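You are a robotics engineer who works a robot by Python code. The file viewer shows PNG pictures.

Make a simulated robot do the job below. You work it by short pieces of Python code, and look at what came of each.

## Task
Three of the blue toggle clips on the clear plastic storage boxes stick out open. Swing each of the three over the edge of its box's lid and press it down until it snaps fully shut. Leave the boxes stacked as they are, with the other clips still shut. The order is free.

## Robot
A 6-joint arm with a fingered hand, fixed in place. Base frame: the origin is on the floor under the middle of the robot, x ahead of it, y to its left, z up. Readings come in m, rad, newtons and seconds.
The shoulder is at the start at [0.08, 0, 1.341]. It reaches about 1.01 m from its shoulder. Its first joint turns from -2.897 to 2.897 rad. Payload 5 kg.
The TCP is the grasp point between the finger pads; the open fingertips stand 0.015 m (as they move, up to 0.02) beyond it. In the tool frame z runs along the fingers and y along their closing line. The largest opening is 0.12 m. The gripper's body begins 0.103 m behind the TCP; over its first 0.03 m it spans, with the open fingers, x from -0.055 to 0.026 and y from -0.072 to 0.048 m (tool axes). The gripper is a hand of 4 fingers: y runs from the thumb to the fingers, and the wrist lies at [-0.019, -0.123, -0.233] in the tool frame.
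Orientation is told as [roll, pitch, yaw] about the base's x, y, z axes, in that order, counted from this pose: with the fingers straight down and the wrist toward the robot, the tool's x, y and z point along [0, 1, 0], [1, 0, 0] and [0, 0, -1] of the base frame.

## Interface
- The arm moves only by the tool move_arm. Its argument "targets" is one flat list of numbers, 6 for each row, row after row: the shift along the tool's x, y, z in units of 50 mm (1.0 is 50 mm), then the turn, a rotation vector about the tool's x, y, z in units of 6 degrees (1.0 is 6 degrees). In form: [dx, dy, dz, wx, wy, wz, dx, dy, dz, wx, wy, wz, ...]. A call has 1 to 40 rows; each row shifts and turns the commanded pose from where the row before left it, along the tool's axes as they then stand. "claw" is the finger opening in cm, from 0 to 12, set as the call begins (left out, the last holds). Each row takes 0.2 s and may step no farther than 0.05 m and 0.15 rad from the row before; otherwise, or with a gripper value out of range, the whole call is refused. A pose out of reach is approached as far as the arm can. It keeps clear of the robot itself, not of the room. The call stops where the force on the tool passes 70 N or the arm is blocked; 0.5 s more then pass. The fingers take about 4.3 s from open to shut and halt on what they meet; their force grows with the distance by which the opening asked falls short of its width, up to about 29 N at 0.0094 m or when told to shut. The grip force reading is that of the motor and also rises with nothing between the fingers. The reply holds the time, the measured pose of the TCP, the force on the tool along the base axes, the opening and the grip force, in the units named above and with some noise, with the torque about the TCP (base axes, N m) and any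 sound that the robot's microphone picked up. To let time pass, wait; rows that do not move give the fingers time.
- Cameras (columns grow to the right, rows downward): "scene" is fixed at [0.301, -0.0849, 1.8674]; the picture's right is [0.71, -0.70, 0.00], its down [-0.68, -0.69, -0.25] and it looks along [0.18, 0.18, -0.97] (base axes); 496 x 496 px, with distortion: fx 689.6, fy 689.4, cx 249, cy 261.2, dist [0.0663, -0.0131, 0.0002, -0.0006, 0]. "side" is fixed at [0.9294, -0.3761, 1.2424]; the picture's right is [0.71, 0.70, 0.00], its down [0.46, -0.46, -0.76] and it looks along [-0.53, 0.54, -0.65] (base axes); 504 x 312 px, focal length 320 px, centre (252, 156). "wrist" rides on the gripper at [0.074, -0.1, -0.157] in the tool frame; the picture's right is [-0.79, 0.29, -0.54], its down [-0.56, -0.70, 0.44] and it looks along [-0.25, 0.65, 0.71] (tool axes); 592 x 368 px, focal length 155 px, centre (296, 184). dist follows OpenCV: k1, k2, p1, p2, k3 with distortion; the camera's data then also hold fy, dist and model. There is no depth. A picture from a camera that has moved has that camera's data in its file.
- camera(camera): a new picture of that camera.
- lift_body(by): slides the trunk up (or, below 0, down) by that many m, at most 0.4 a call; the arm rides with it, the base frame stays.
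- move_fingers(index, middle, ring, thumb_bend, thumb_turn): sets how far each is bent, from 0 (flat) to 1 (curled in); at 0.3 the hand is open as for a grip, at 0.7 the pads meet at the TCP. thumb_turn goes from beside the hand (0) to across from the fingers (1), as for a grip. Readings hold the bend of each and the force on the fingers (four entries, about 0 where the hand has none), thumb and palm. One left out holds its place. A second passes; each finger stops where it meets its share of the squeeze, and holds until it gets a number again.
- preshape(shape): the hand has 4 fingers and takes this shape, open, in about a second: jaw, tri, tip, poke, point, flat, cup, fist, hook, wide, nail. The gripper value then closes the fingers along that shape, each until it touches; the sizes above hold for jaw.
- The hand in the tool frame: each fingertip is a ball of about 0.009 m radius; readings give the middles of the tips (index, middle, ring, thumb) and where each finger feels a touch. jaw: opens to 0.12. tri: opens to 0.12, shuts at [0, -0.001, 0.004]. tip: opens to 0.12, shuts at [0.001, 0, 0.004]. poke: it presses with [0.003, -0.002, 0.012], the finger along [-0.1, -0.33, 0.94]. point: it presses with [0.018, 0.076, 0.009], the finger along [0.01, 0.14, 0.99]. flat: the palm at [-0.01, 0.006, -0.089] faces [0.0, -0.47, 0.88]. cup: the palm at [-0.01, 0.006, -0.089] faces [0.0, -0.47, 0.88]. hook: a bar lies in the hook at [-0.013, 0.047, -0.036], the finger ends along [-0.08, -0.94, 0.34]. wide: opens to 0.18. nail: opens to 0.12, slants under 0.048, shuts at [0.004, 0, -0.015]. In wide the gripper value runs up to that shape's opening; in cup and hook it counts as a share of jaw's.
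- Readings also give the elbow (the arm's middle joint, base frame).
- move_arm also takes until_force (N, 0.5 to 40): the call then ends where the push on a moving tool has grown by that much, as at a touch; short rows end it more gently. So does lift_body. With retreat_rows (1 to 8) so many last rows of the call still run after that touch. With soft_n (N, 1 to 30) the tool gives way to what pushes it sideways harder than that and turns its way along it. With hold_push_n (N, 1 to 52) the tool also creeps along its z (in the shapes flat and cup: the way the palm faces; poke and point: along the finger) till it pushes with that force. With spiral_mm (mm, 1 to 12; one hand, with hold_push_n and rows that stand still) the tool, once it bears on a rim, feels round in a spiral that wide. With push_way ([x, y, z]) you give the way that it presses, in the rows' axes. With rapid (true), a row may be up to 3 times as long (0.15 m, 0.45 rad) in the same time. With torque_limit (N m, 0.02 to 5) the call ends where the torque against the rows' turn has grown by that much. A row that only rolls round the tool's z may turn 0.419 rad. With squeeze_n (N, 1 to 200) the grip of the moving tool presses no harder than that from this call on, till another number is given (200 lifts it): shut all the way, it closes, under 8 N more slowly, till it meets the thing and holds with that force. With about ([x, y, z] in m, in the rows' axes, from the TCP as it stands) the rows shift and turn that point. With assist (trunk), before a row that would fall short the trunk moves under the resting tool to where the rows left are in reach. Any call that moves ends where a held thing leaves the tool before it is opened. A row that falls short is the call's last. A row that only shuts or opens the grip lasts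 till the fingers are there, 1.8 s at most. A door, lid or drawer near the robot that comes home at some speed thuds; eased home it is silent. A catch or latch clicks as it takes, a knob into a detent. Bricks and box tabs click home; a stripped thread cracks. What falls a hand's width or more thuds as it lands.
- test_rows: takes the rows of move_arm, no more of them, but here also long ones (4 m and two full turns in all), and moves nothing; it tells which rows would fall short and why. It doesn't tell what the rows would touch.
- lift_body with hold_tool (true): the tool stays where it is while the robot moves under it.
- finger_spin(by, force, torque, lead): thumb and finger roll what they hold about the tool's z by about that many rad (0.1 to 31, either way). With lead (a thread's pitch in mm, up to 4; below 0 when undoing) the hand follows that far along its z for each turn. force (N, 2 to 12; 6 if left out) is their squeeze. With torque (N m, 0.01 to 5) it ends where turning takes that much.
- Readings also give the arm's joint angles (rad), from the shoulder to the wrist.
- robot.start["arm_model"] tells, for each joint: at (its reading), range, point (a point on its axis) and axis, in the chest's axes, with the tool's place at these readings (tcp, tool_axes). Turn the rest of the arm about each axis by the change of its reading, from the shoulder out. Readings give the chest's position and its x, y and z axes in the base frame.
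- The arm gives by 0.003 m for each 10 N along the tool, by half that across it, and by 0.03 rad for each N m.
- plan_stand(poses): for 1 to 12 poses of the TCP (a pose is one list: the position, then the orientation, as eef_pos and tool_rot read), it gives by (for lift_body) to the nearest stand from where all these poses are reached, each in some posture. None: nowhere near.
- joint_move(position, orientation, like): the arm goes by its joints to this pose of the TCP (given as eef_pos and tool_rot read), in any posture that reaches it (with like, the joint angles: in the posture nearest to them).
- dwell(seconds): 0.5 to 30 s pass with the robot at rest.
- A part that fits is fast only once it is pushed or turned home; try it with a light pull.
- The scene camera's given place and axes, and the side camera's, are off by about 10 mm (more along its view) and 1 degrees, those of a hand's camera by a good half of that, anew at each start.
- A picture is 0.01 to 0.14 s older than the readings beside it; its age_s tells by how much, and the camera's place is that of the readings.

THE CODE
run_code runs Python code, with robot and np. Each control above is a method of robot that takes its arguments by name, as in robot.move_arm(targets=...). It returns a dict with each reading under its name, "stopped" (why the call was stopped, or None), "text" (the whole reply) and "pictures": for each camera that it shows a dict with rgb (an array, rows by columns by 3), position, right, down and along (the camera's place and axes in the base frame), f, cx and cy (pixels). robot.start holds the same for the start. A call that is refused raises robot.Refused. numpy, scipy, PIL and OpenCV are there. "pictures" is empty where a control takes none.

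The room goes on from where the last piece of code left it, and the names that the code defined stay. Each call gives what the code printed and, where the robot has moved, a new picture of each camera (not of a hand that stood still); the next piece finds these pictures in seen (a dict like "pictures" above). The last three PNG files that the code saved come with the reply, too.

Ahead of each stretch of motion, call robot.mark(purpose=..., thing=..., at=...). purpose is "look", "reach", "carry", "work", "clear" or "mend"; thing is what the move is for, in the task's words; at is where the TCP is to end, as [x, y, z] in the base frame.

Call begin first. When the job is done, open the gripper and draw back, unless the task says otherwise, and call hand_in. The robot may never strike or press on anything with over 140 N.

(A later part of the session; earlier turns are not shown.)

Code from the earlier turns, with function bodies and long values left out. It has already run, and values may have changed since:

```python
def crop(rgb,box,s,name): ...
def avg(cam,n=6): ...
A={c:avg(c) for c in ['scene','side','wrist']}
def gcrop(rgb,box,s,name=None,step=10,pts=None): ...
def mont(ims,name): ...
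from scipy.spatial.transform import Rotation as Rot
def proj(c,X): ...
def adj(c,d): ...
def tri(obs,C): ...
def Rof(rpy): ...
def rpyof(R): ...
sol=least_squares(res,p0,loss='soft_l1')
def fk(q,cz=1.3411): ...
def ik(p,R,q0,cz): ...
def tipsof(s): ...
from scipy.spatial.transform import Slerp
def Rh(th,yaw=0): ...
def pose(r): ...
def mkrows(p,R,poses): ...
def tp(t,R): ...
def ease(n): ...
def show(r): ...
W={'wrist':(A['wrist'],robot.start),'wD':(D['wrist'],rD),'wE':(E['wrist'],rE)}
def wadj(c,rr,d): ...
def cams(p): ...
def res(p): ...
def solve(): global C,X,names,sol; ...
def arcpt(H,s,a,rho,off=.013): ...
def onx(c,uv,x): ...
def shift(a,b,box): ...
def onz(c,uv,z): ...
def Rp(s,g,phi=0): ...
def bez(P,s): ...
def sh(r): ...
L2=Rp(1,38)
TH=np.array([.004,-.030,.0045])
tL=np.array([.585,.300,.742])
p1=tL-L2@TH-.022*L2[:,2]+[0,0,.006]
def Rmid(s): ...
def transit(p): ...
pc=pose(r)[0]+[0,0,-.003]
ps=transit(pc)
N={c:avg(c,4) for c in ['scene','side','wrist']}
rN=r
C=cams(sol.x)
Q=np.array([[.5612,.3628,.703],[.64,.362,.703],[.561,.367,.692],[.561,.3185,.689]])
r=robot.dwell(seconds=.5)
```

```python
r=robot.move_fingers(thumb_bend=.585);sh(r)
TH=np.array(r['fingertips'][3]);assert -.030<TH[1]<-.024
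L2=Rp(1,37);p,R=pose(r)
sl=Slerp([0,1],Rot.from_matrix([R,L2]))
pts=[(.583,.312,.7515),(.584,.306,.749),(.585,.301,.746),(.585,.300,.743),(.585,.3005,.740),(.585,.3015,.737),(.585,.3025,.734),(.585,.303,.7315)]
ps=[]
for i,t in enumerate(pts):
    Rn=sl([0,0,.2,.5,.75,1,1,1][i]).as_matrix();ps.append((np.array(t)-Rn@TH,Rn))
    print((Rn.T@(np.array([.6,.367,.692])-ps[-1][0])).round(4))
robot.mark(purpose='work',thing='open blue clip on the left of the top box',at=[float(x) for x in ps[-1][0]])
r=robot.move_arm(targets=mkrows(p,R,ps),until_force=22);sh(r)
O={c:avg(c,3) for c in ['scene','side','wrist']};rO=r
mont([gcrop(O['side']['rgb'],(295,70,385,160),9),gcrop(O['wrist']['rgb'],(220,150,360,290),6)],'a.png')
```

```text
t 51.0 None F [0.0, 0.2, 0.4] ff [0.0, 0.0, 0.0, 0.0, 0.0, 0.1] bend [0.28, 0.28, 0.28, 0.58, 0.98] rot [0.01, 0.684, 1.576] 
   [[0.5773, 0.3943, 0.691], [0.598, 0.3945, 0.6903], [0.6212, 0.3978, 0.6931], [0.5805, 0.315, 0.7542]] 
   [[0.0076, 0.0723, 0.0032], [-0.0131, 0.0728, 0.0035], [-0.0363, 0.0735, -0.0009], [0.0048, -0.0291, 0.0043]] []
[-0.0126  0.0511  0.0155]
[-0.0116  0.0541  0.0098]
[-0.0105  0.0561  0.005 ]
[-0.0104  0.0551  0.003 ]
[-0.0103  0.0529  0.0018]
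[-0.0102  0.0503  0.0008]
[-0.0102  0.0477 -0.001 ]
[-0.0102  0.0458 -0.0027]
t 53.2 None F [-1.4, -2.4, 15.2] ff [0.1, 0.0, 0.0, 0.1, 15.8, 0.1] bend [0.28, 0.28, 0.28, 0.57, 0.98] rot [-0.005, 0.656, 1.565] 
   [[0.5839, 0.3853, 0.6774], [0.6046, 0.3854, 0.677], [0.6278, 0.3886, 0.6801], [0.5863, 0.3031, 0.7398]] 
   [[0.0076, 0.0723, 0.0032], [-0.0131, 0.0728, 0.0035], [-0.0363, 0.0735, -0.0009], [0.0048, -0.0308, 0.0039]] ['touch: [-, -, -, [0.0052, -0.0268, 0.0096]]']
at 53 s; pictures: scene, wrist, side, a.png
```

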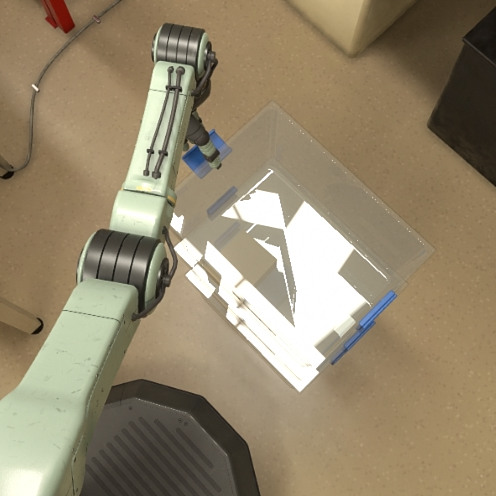

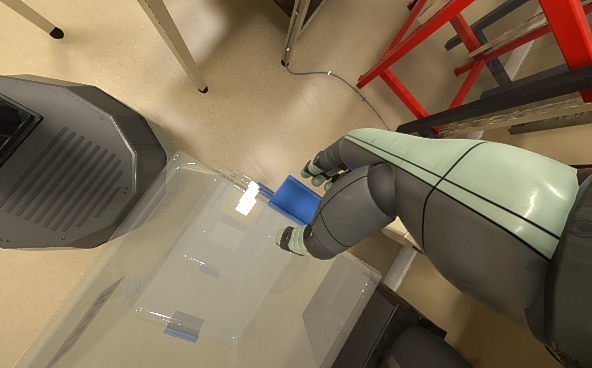

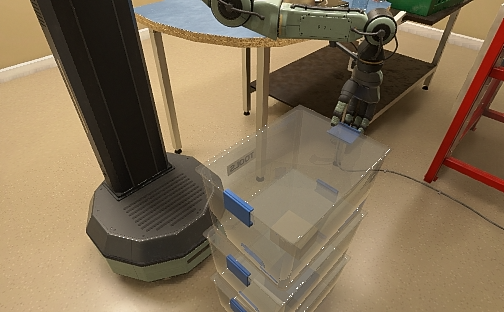

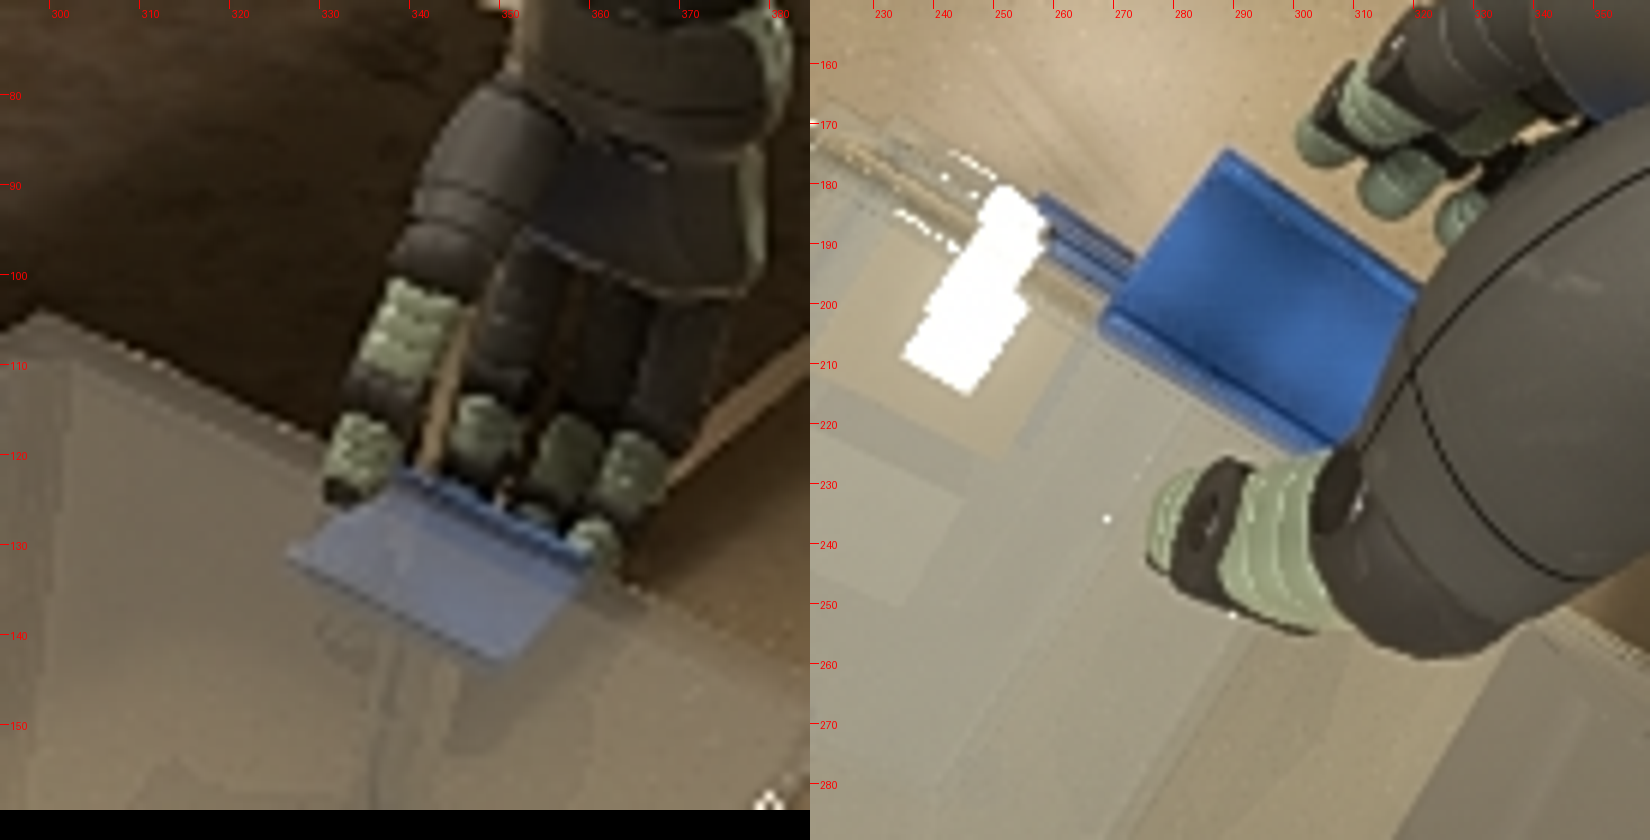

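```python
r=robot.move_fingers(index=.69,middle=.69,ring=.69);sh(r)
r=robot.dwell(seconds=1.2);sh(r)
O={c:avg(c,3) for c in ['scene','side','wrist']};rO=r
mont([gcrop(O['side']['rgb'],(295,70,385,160),9),gcrop(O['wrist']['rgb'],(220,150,360,290),6)],'a.png')
gcrop(O['scene']['rgb'],(170,120,250,225),9,'b.png')
```

```text
t 54.5 None F [-1.3, -1.2, 14.6] ff [3.3, 0.0, 1.2, 0.0, 15.6, 0.1] bend [0.53, 0.55, 0.58, 0.58, 0.99] rot [-0.003, 0.651, 1.567] 
   [[0.5825, 0.3452, 0.7014], [0.6068, 0.3482, 0.7001], [0.6307, 0.3509, 0.7074], [0.5883, 0.3003, 0.7394]] 
   [[0.0092, 0.026, 0.0087], [-0.0151, 0.0292, 0.008], [-0.039, 0.027, 0.0005], [0.0032, -0.0328, 0.0057]] ['touch: [[0.0087, 0.0189, 0.0091], -, [-0.0384, 0.0187, 0.0009], [0.0043, -0.0285, 0.0109]]']
t 55.8 None F [2.4, -1.3, 14.9] ff [3.1, 1.7, 0.0, 0.1, 16.0, 0.1] bend [0.68, 0.71, 0.64, 0.59, 0.98] rot [-0.008, 0.651, 1.572] 
   [[0.5905, 0.3308, 0.7154], [0.6069, 0.3332, 0.7173], [0.6294, 0.3455, 0.7145], [0.5866, 0.3013, 0.741]] 
   [[0.0032, 0.0068, 0.0066], [-0.0133, 0.0076, 0.0038], [-0.0358, 0.019, -0.0013], [0.0071, -0.0322, 0.0041]] ['touch: [[0.0032, 0.0008, 0.0097], [-0.0202, 0.0045, 0.0134], -, [0.0069, -0.0288, 0.0102]]', 'heard: click']
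at 56 s; pictures: scene, wrist, side, a.png, b.png
```

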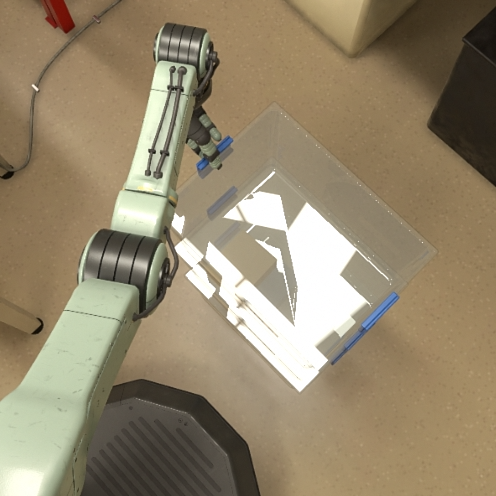

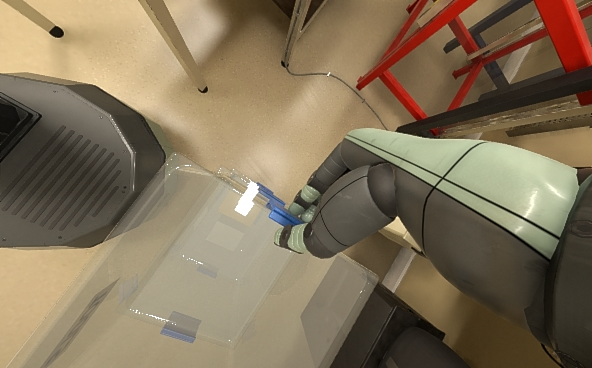

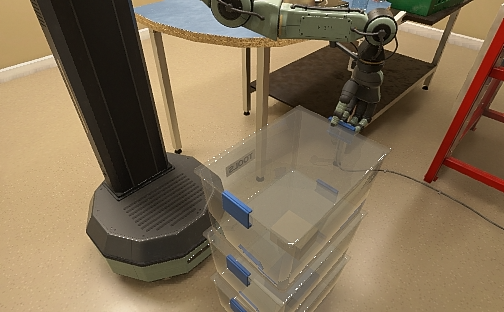

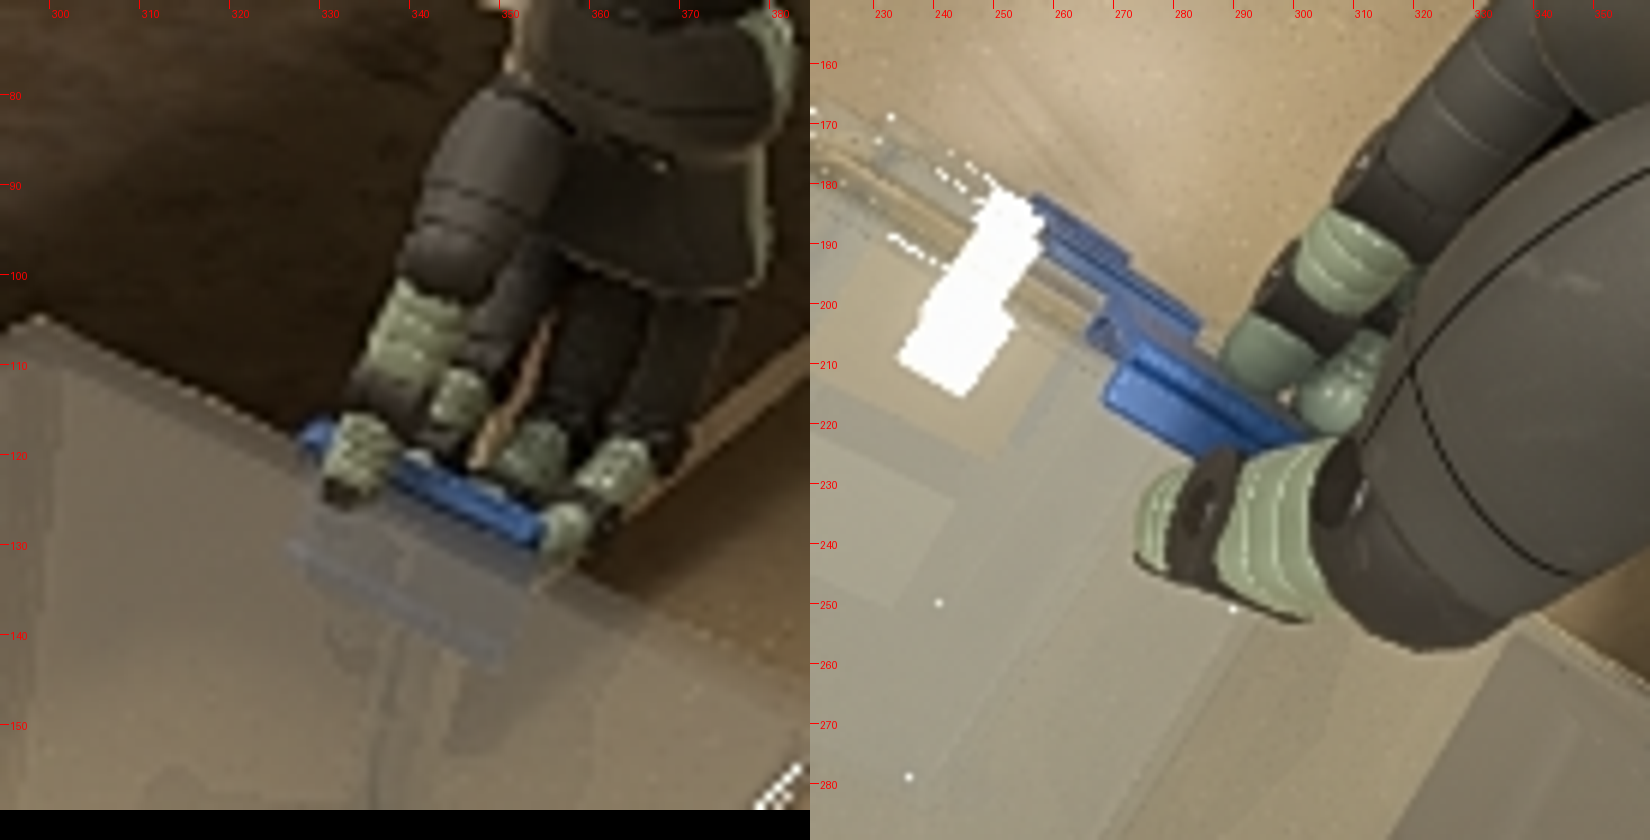

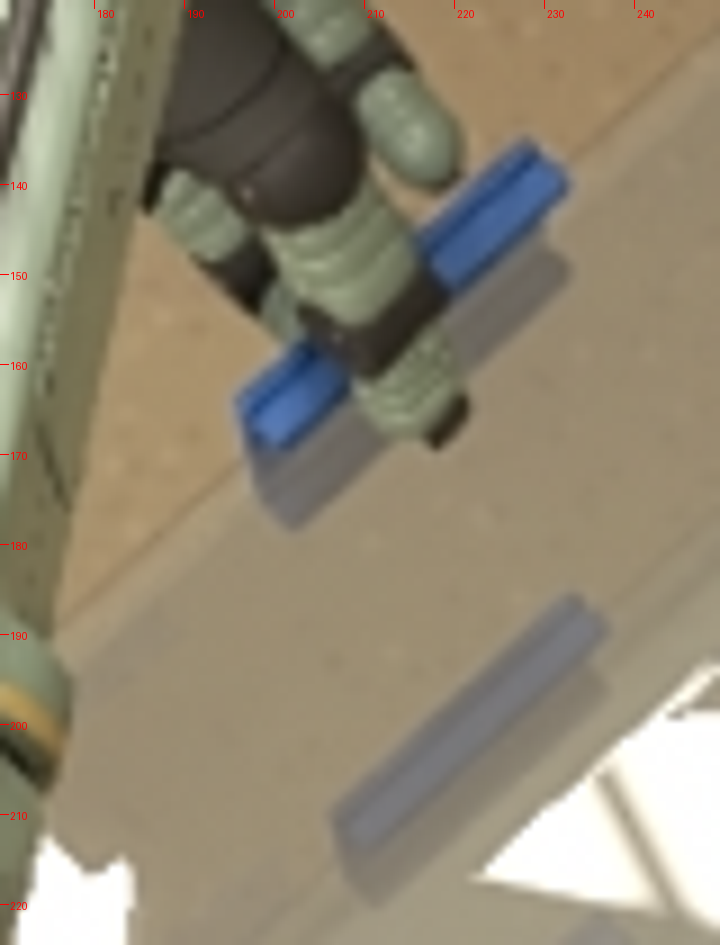

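```python
W['wO']=(O['wrist'],rO);C=cams(sol.x)
for n,o in dict(lipN=dict(scene=(200,170),wO=(268,216.5),side=(327.5,118.5)),topN=dict(scene=(195.7,164.3),wO=(274.5,206),side=(330,116)),hN=dict(scene=(202,178.5),wO=(265.3,204.5),side=(326,130))).items(): print(n,*tri(o,C))
print('ref middle-left: lip',onz(C['scene'],(209.5,214),.490),'bar',onz(C['scene'],(211,220.5),.443))
print('top-left: lip',onz(C['scene'],(200,170),.735),'bar',onz(C['scene'],(202,178.5),.688))
```

```text
lipN [0.5623 0.31   0.7342] [ 1.1548 -0.4864 -0.5557 -0.5726  0.2832 -0.4067]
topN [0.5621 0.3233 0.7351] [ 0.1744  0.0439 -0.1817 -0.0924  0.4639 -0.1076]
hN [0.5615 0.313  0.6893] [-0.4356 -0.4725 -0.1407  0.2593 -0.2663  0.4667]
ref middle-left: lip [0.5611 0.3098 0.49  ] bar [0.5619 0.3102 0.443 ]
top-left: lip [0.56   0.3105 0.735 ] bar [0.5618 0.3122 0.688 ]
at 56 s; pictures: none, as the robot has not moved
```

```python
p,R=pose(r)
robot.mark(purpose='clear',thing='shut blue clip on the left of the top box',at=[float(x) for x in p+[-.03,.03,.142]])
r=robot.move_fingers(index=.3,middle=.3,ring=.3);sh(r)
p,R=pose(r)
ps=[(p+np.array(d),R) for d in [(0,-.003,.007),(0,-.006,.018),(0,-.006,.04),(-.005,0,.07),(-.014,.012,.105),(-.024,.024,.135),(-.03,.03,.15)]]
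r=robot.move_arm(targets=mkrows(p,R,ps));sh(r)
r=robot.preshape(shape='jaw');sh(r);print(r['grip_width'])
Z={c:avg(c,5) for c in ['scene','side','wrist']};rZ=r
mont([gcrop(A['scene']['rgb'],(140,90,460,410),3,step=20),gcrop(Z['scene']['rgb'],(140,90,460,410),3,step=20)],'a.png')
mont([gcrop(A['side']['rgb'],(180,90,410,312),4,step=20),gcrop(Z['side']['rgb'],(180,90,410,312),4,step=20)],'b.png')
gcrop(Z['wrist']['rgb'],(140,160,330,340),6,'c.png',step=20)
```

```text
t 57.1 None F [-0.3, 3.2, 8.8] ff [0.1, 0.0, 0.0, 0.0, 9.3, 0.0] bend [0.38, 0.43, 0.31, 0.55, 0.98] rot [-0.007, 0.649, 1.569] 
   [[0.5903, 0.3674, 0.6857], [0.607, 0.3651, 0.6877], [0.6281, 0.3856, 0.6815], [0.587, 0.2998, 0.7401]] 
   [[0.0017, 0.051, 0.0077], [-0.015, 0.048, 0.0076], [-0.0361, 0.0681, 0.0003], [0.0049, -0.0357, 0.0052]] ['touch: [-, -, -, [0.0049, -0.0323, 0.0114]]']
t 59.0 None F [0.0, -0.4, 0.5] ff [0.1, 0.1, 0.2, 0.0, 0.0, 0.1] bend [0.31, 0.3, 0.3, 0.44, 0.97] rot [-0.006, 0.641, 1.57] 
   [[0.5552, 0.4083, 0.8261], [0.5761, 0.4106, 0.8242], [0.5973, 0.4126, 0.8275], [0.5559, 0.3288, 0.8853]] 
   [[0.0067, 0.0665, 0.0047], [-0.0142, 0.0695, 0.005], [-0.0354, 0.0692, 0.0012], [0.0059, -0.0326, 0.0048]] []
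t 59.9 None F [0.1, -0.2, -0.4] ff [0.0, 0.0, 0.0, 0.0, 0.0, 0.0] bend [0.31, 0.3, 0.3, 0.34, 0.98] rot [-0.004, 0.641, 1.57] 
   [[0.5555, 0.408, 0.8257], [0.5764, 0.4102, 0.8238], [0.5975, 0.4123, 0.8271], [0.5624, 0.3013, 0.9094]] 
   [[0.0067, 0.0665, 0.0047], [-0.0142, 0.0695, 0.005], [-0.0354, 0.0692, 0.0012], [-0.0003, -0.069, 0.0015]] []
0.1128
at 60 s; pictures: scene, wrist, side, a.png, b.png, c.png
```

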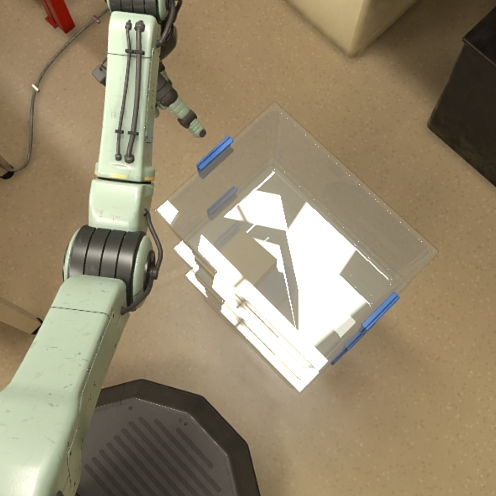

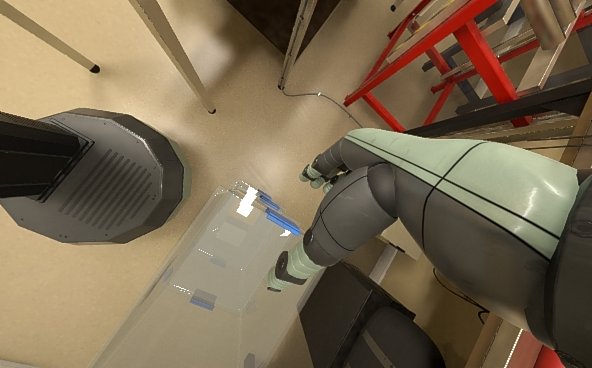

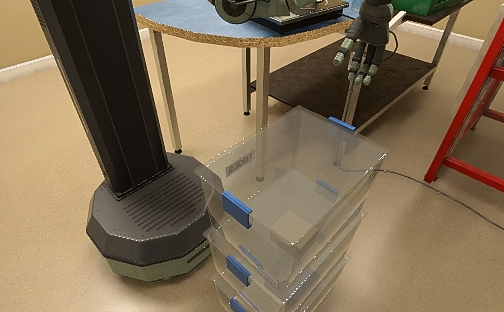

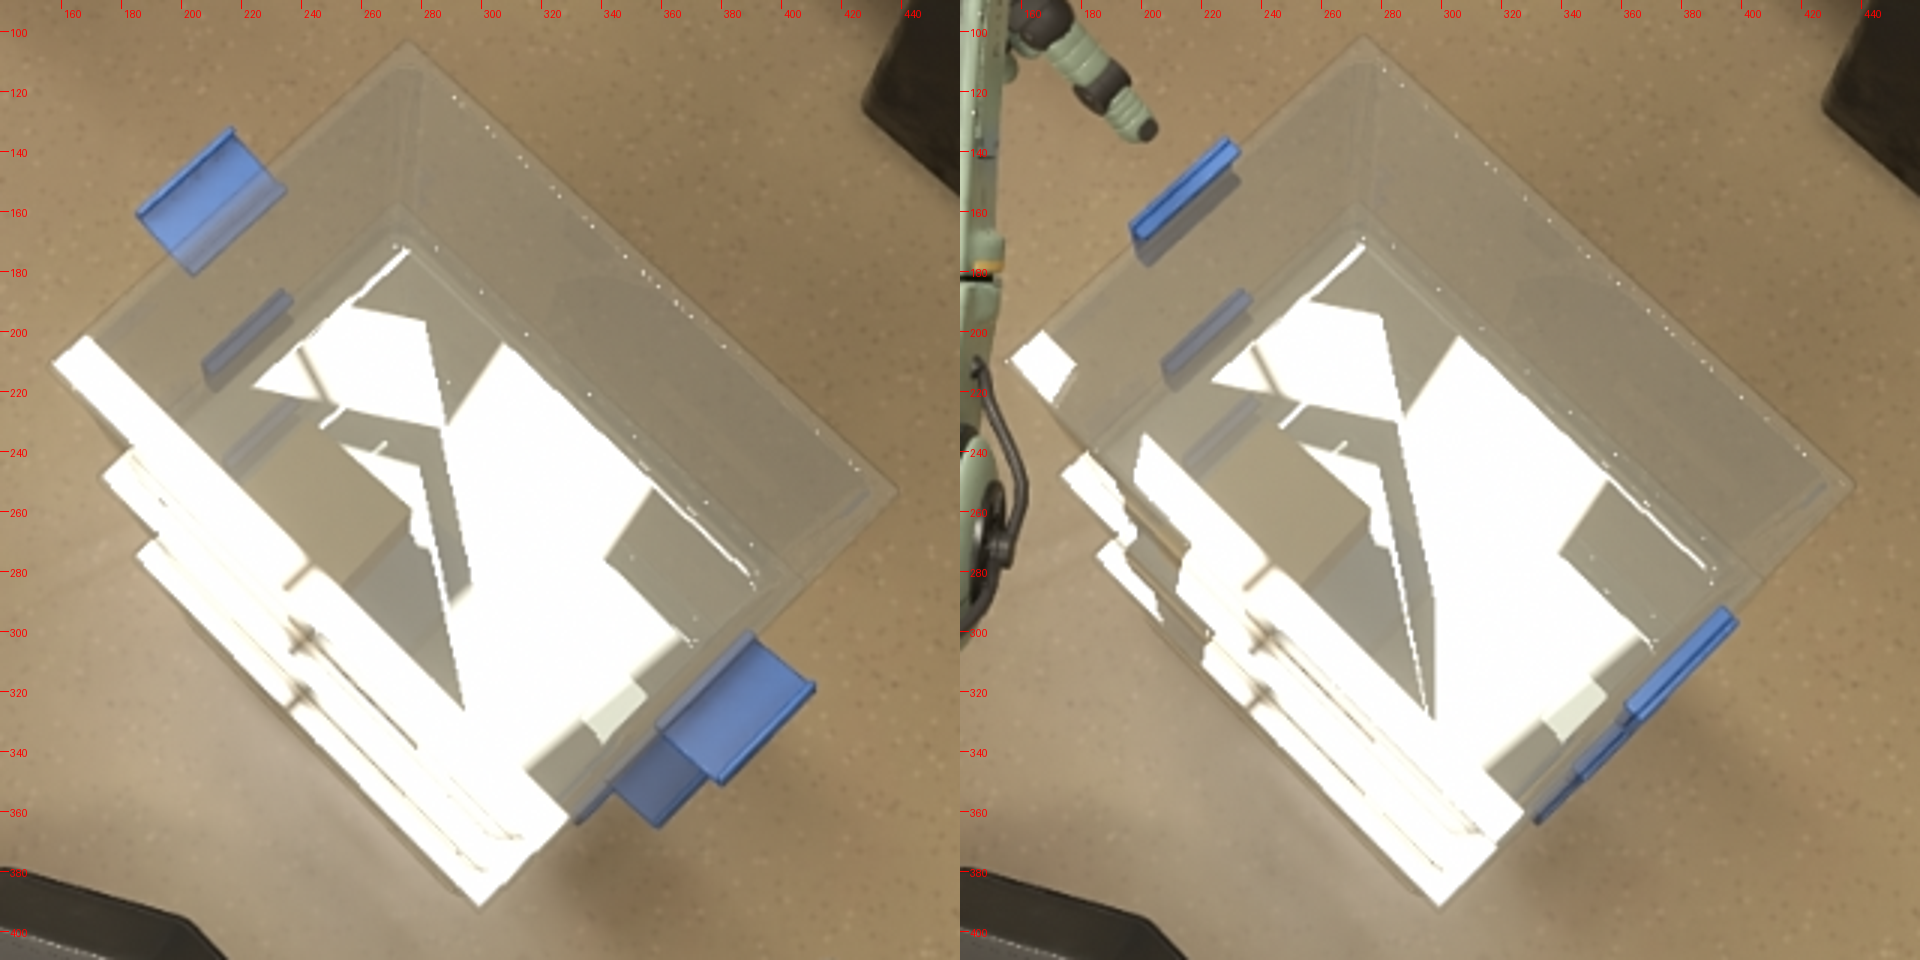

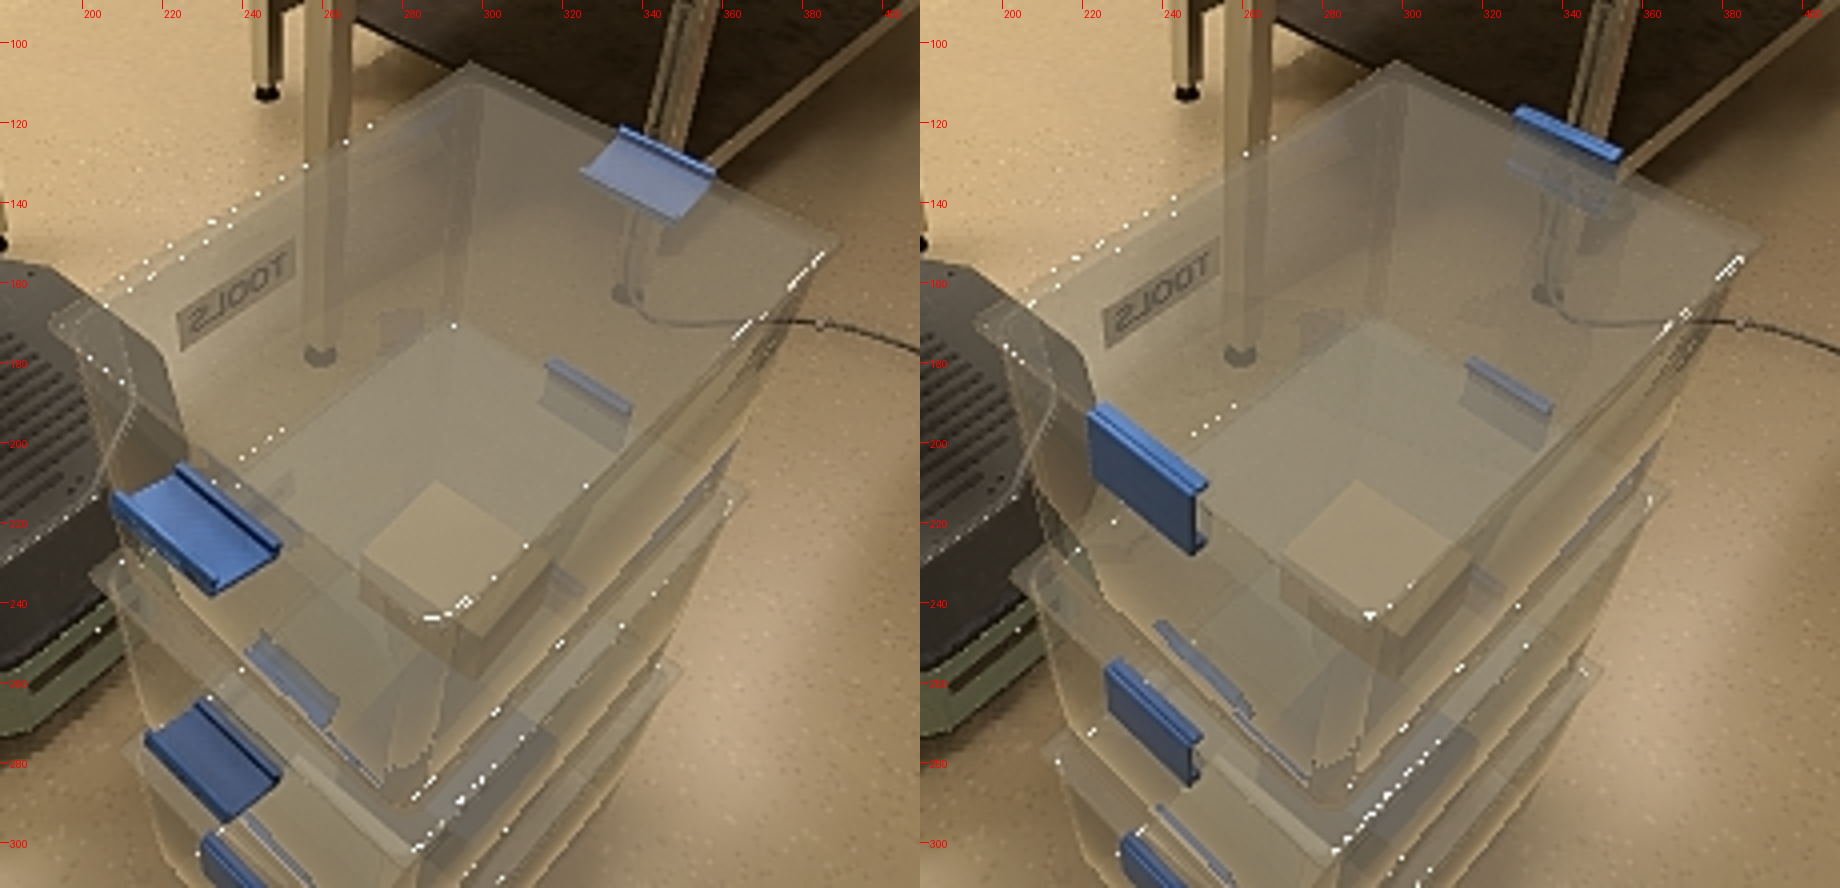

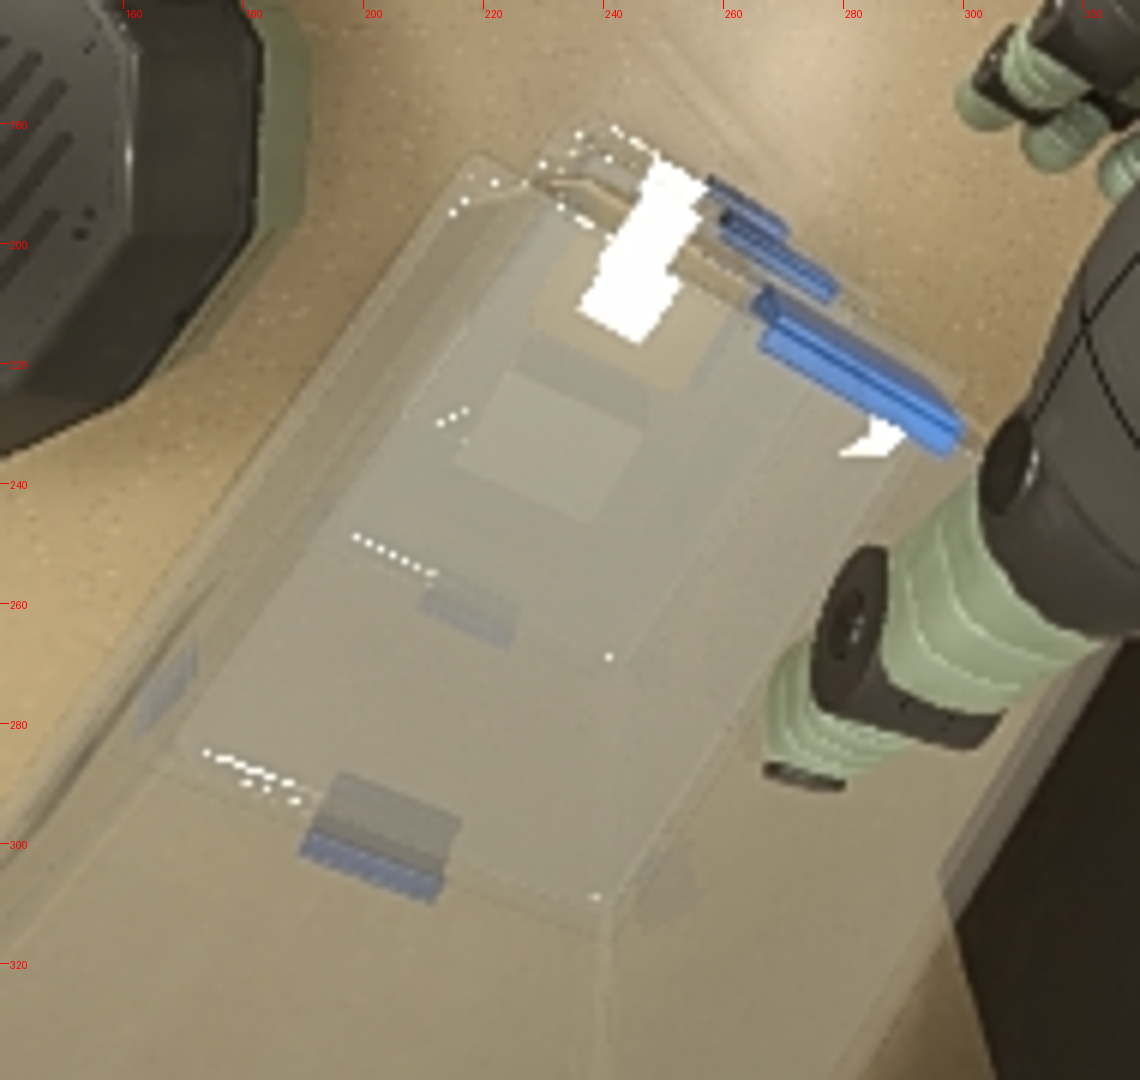

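Request:
hand_in()

```text
Handed in.
```

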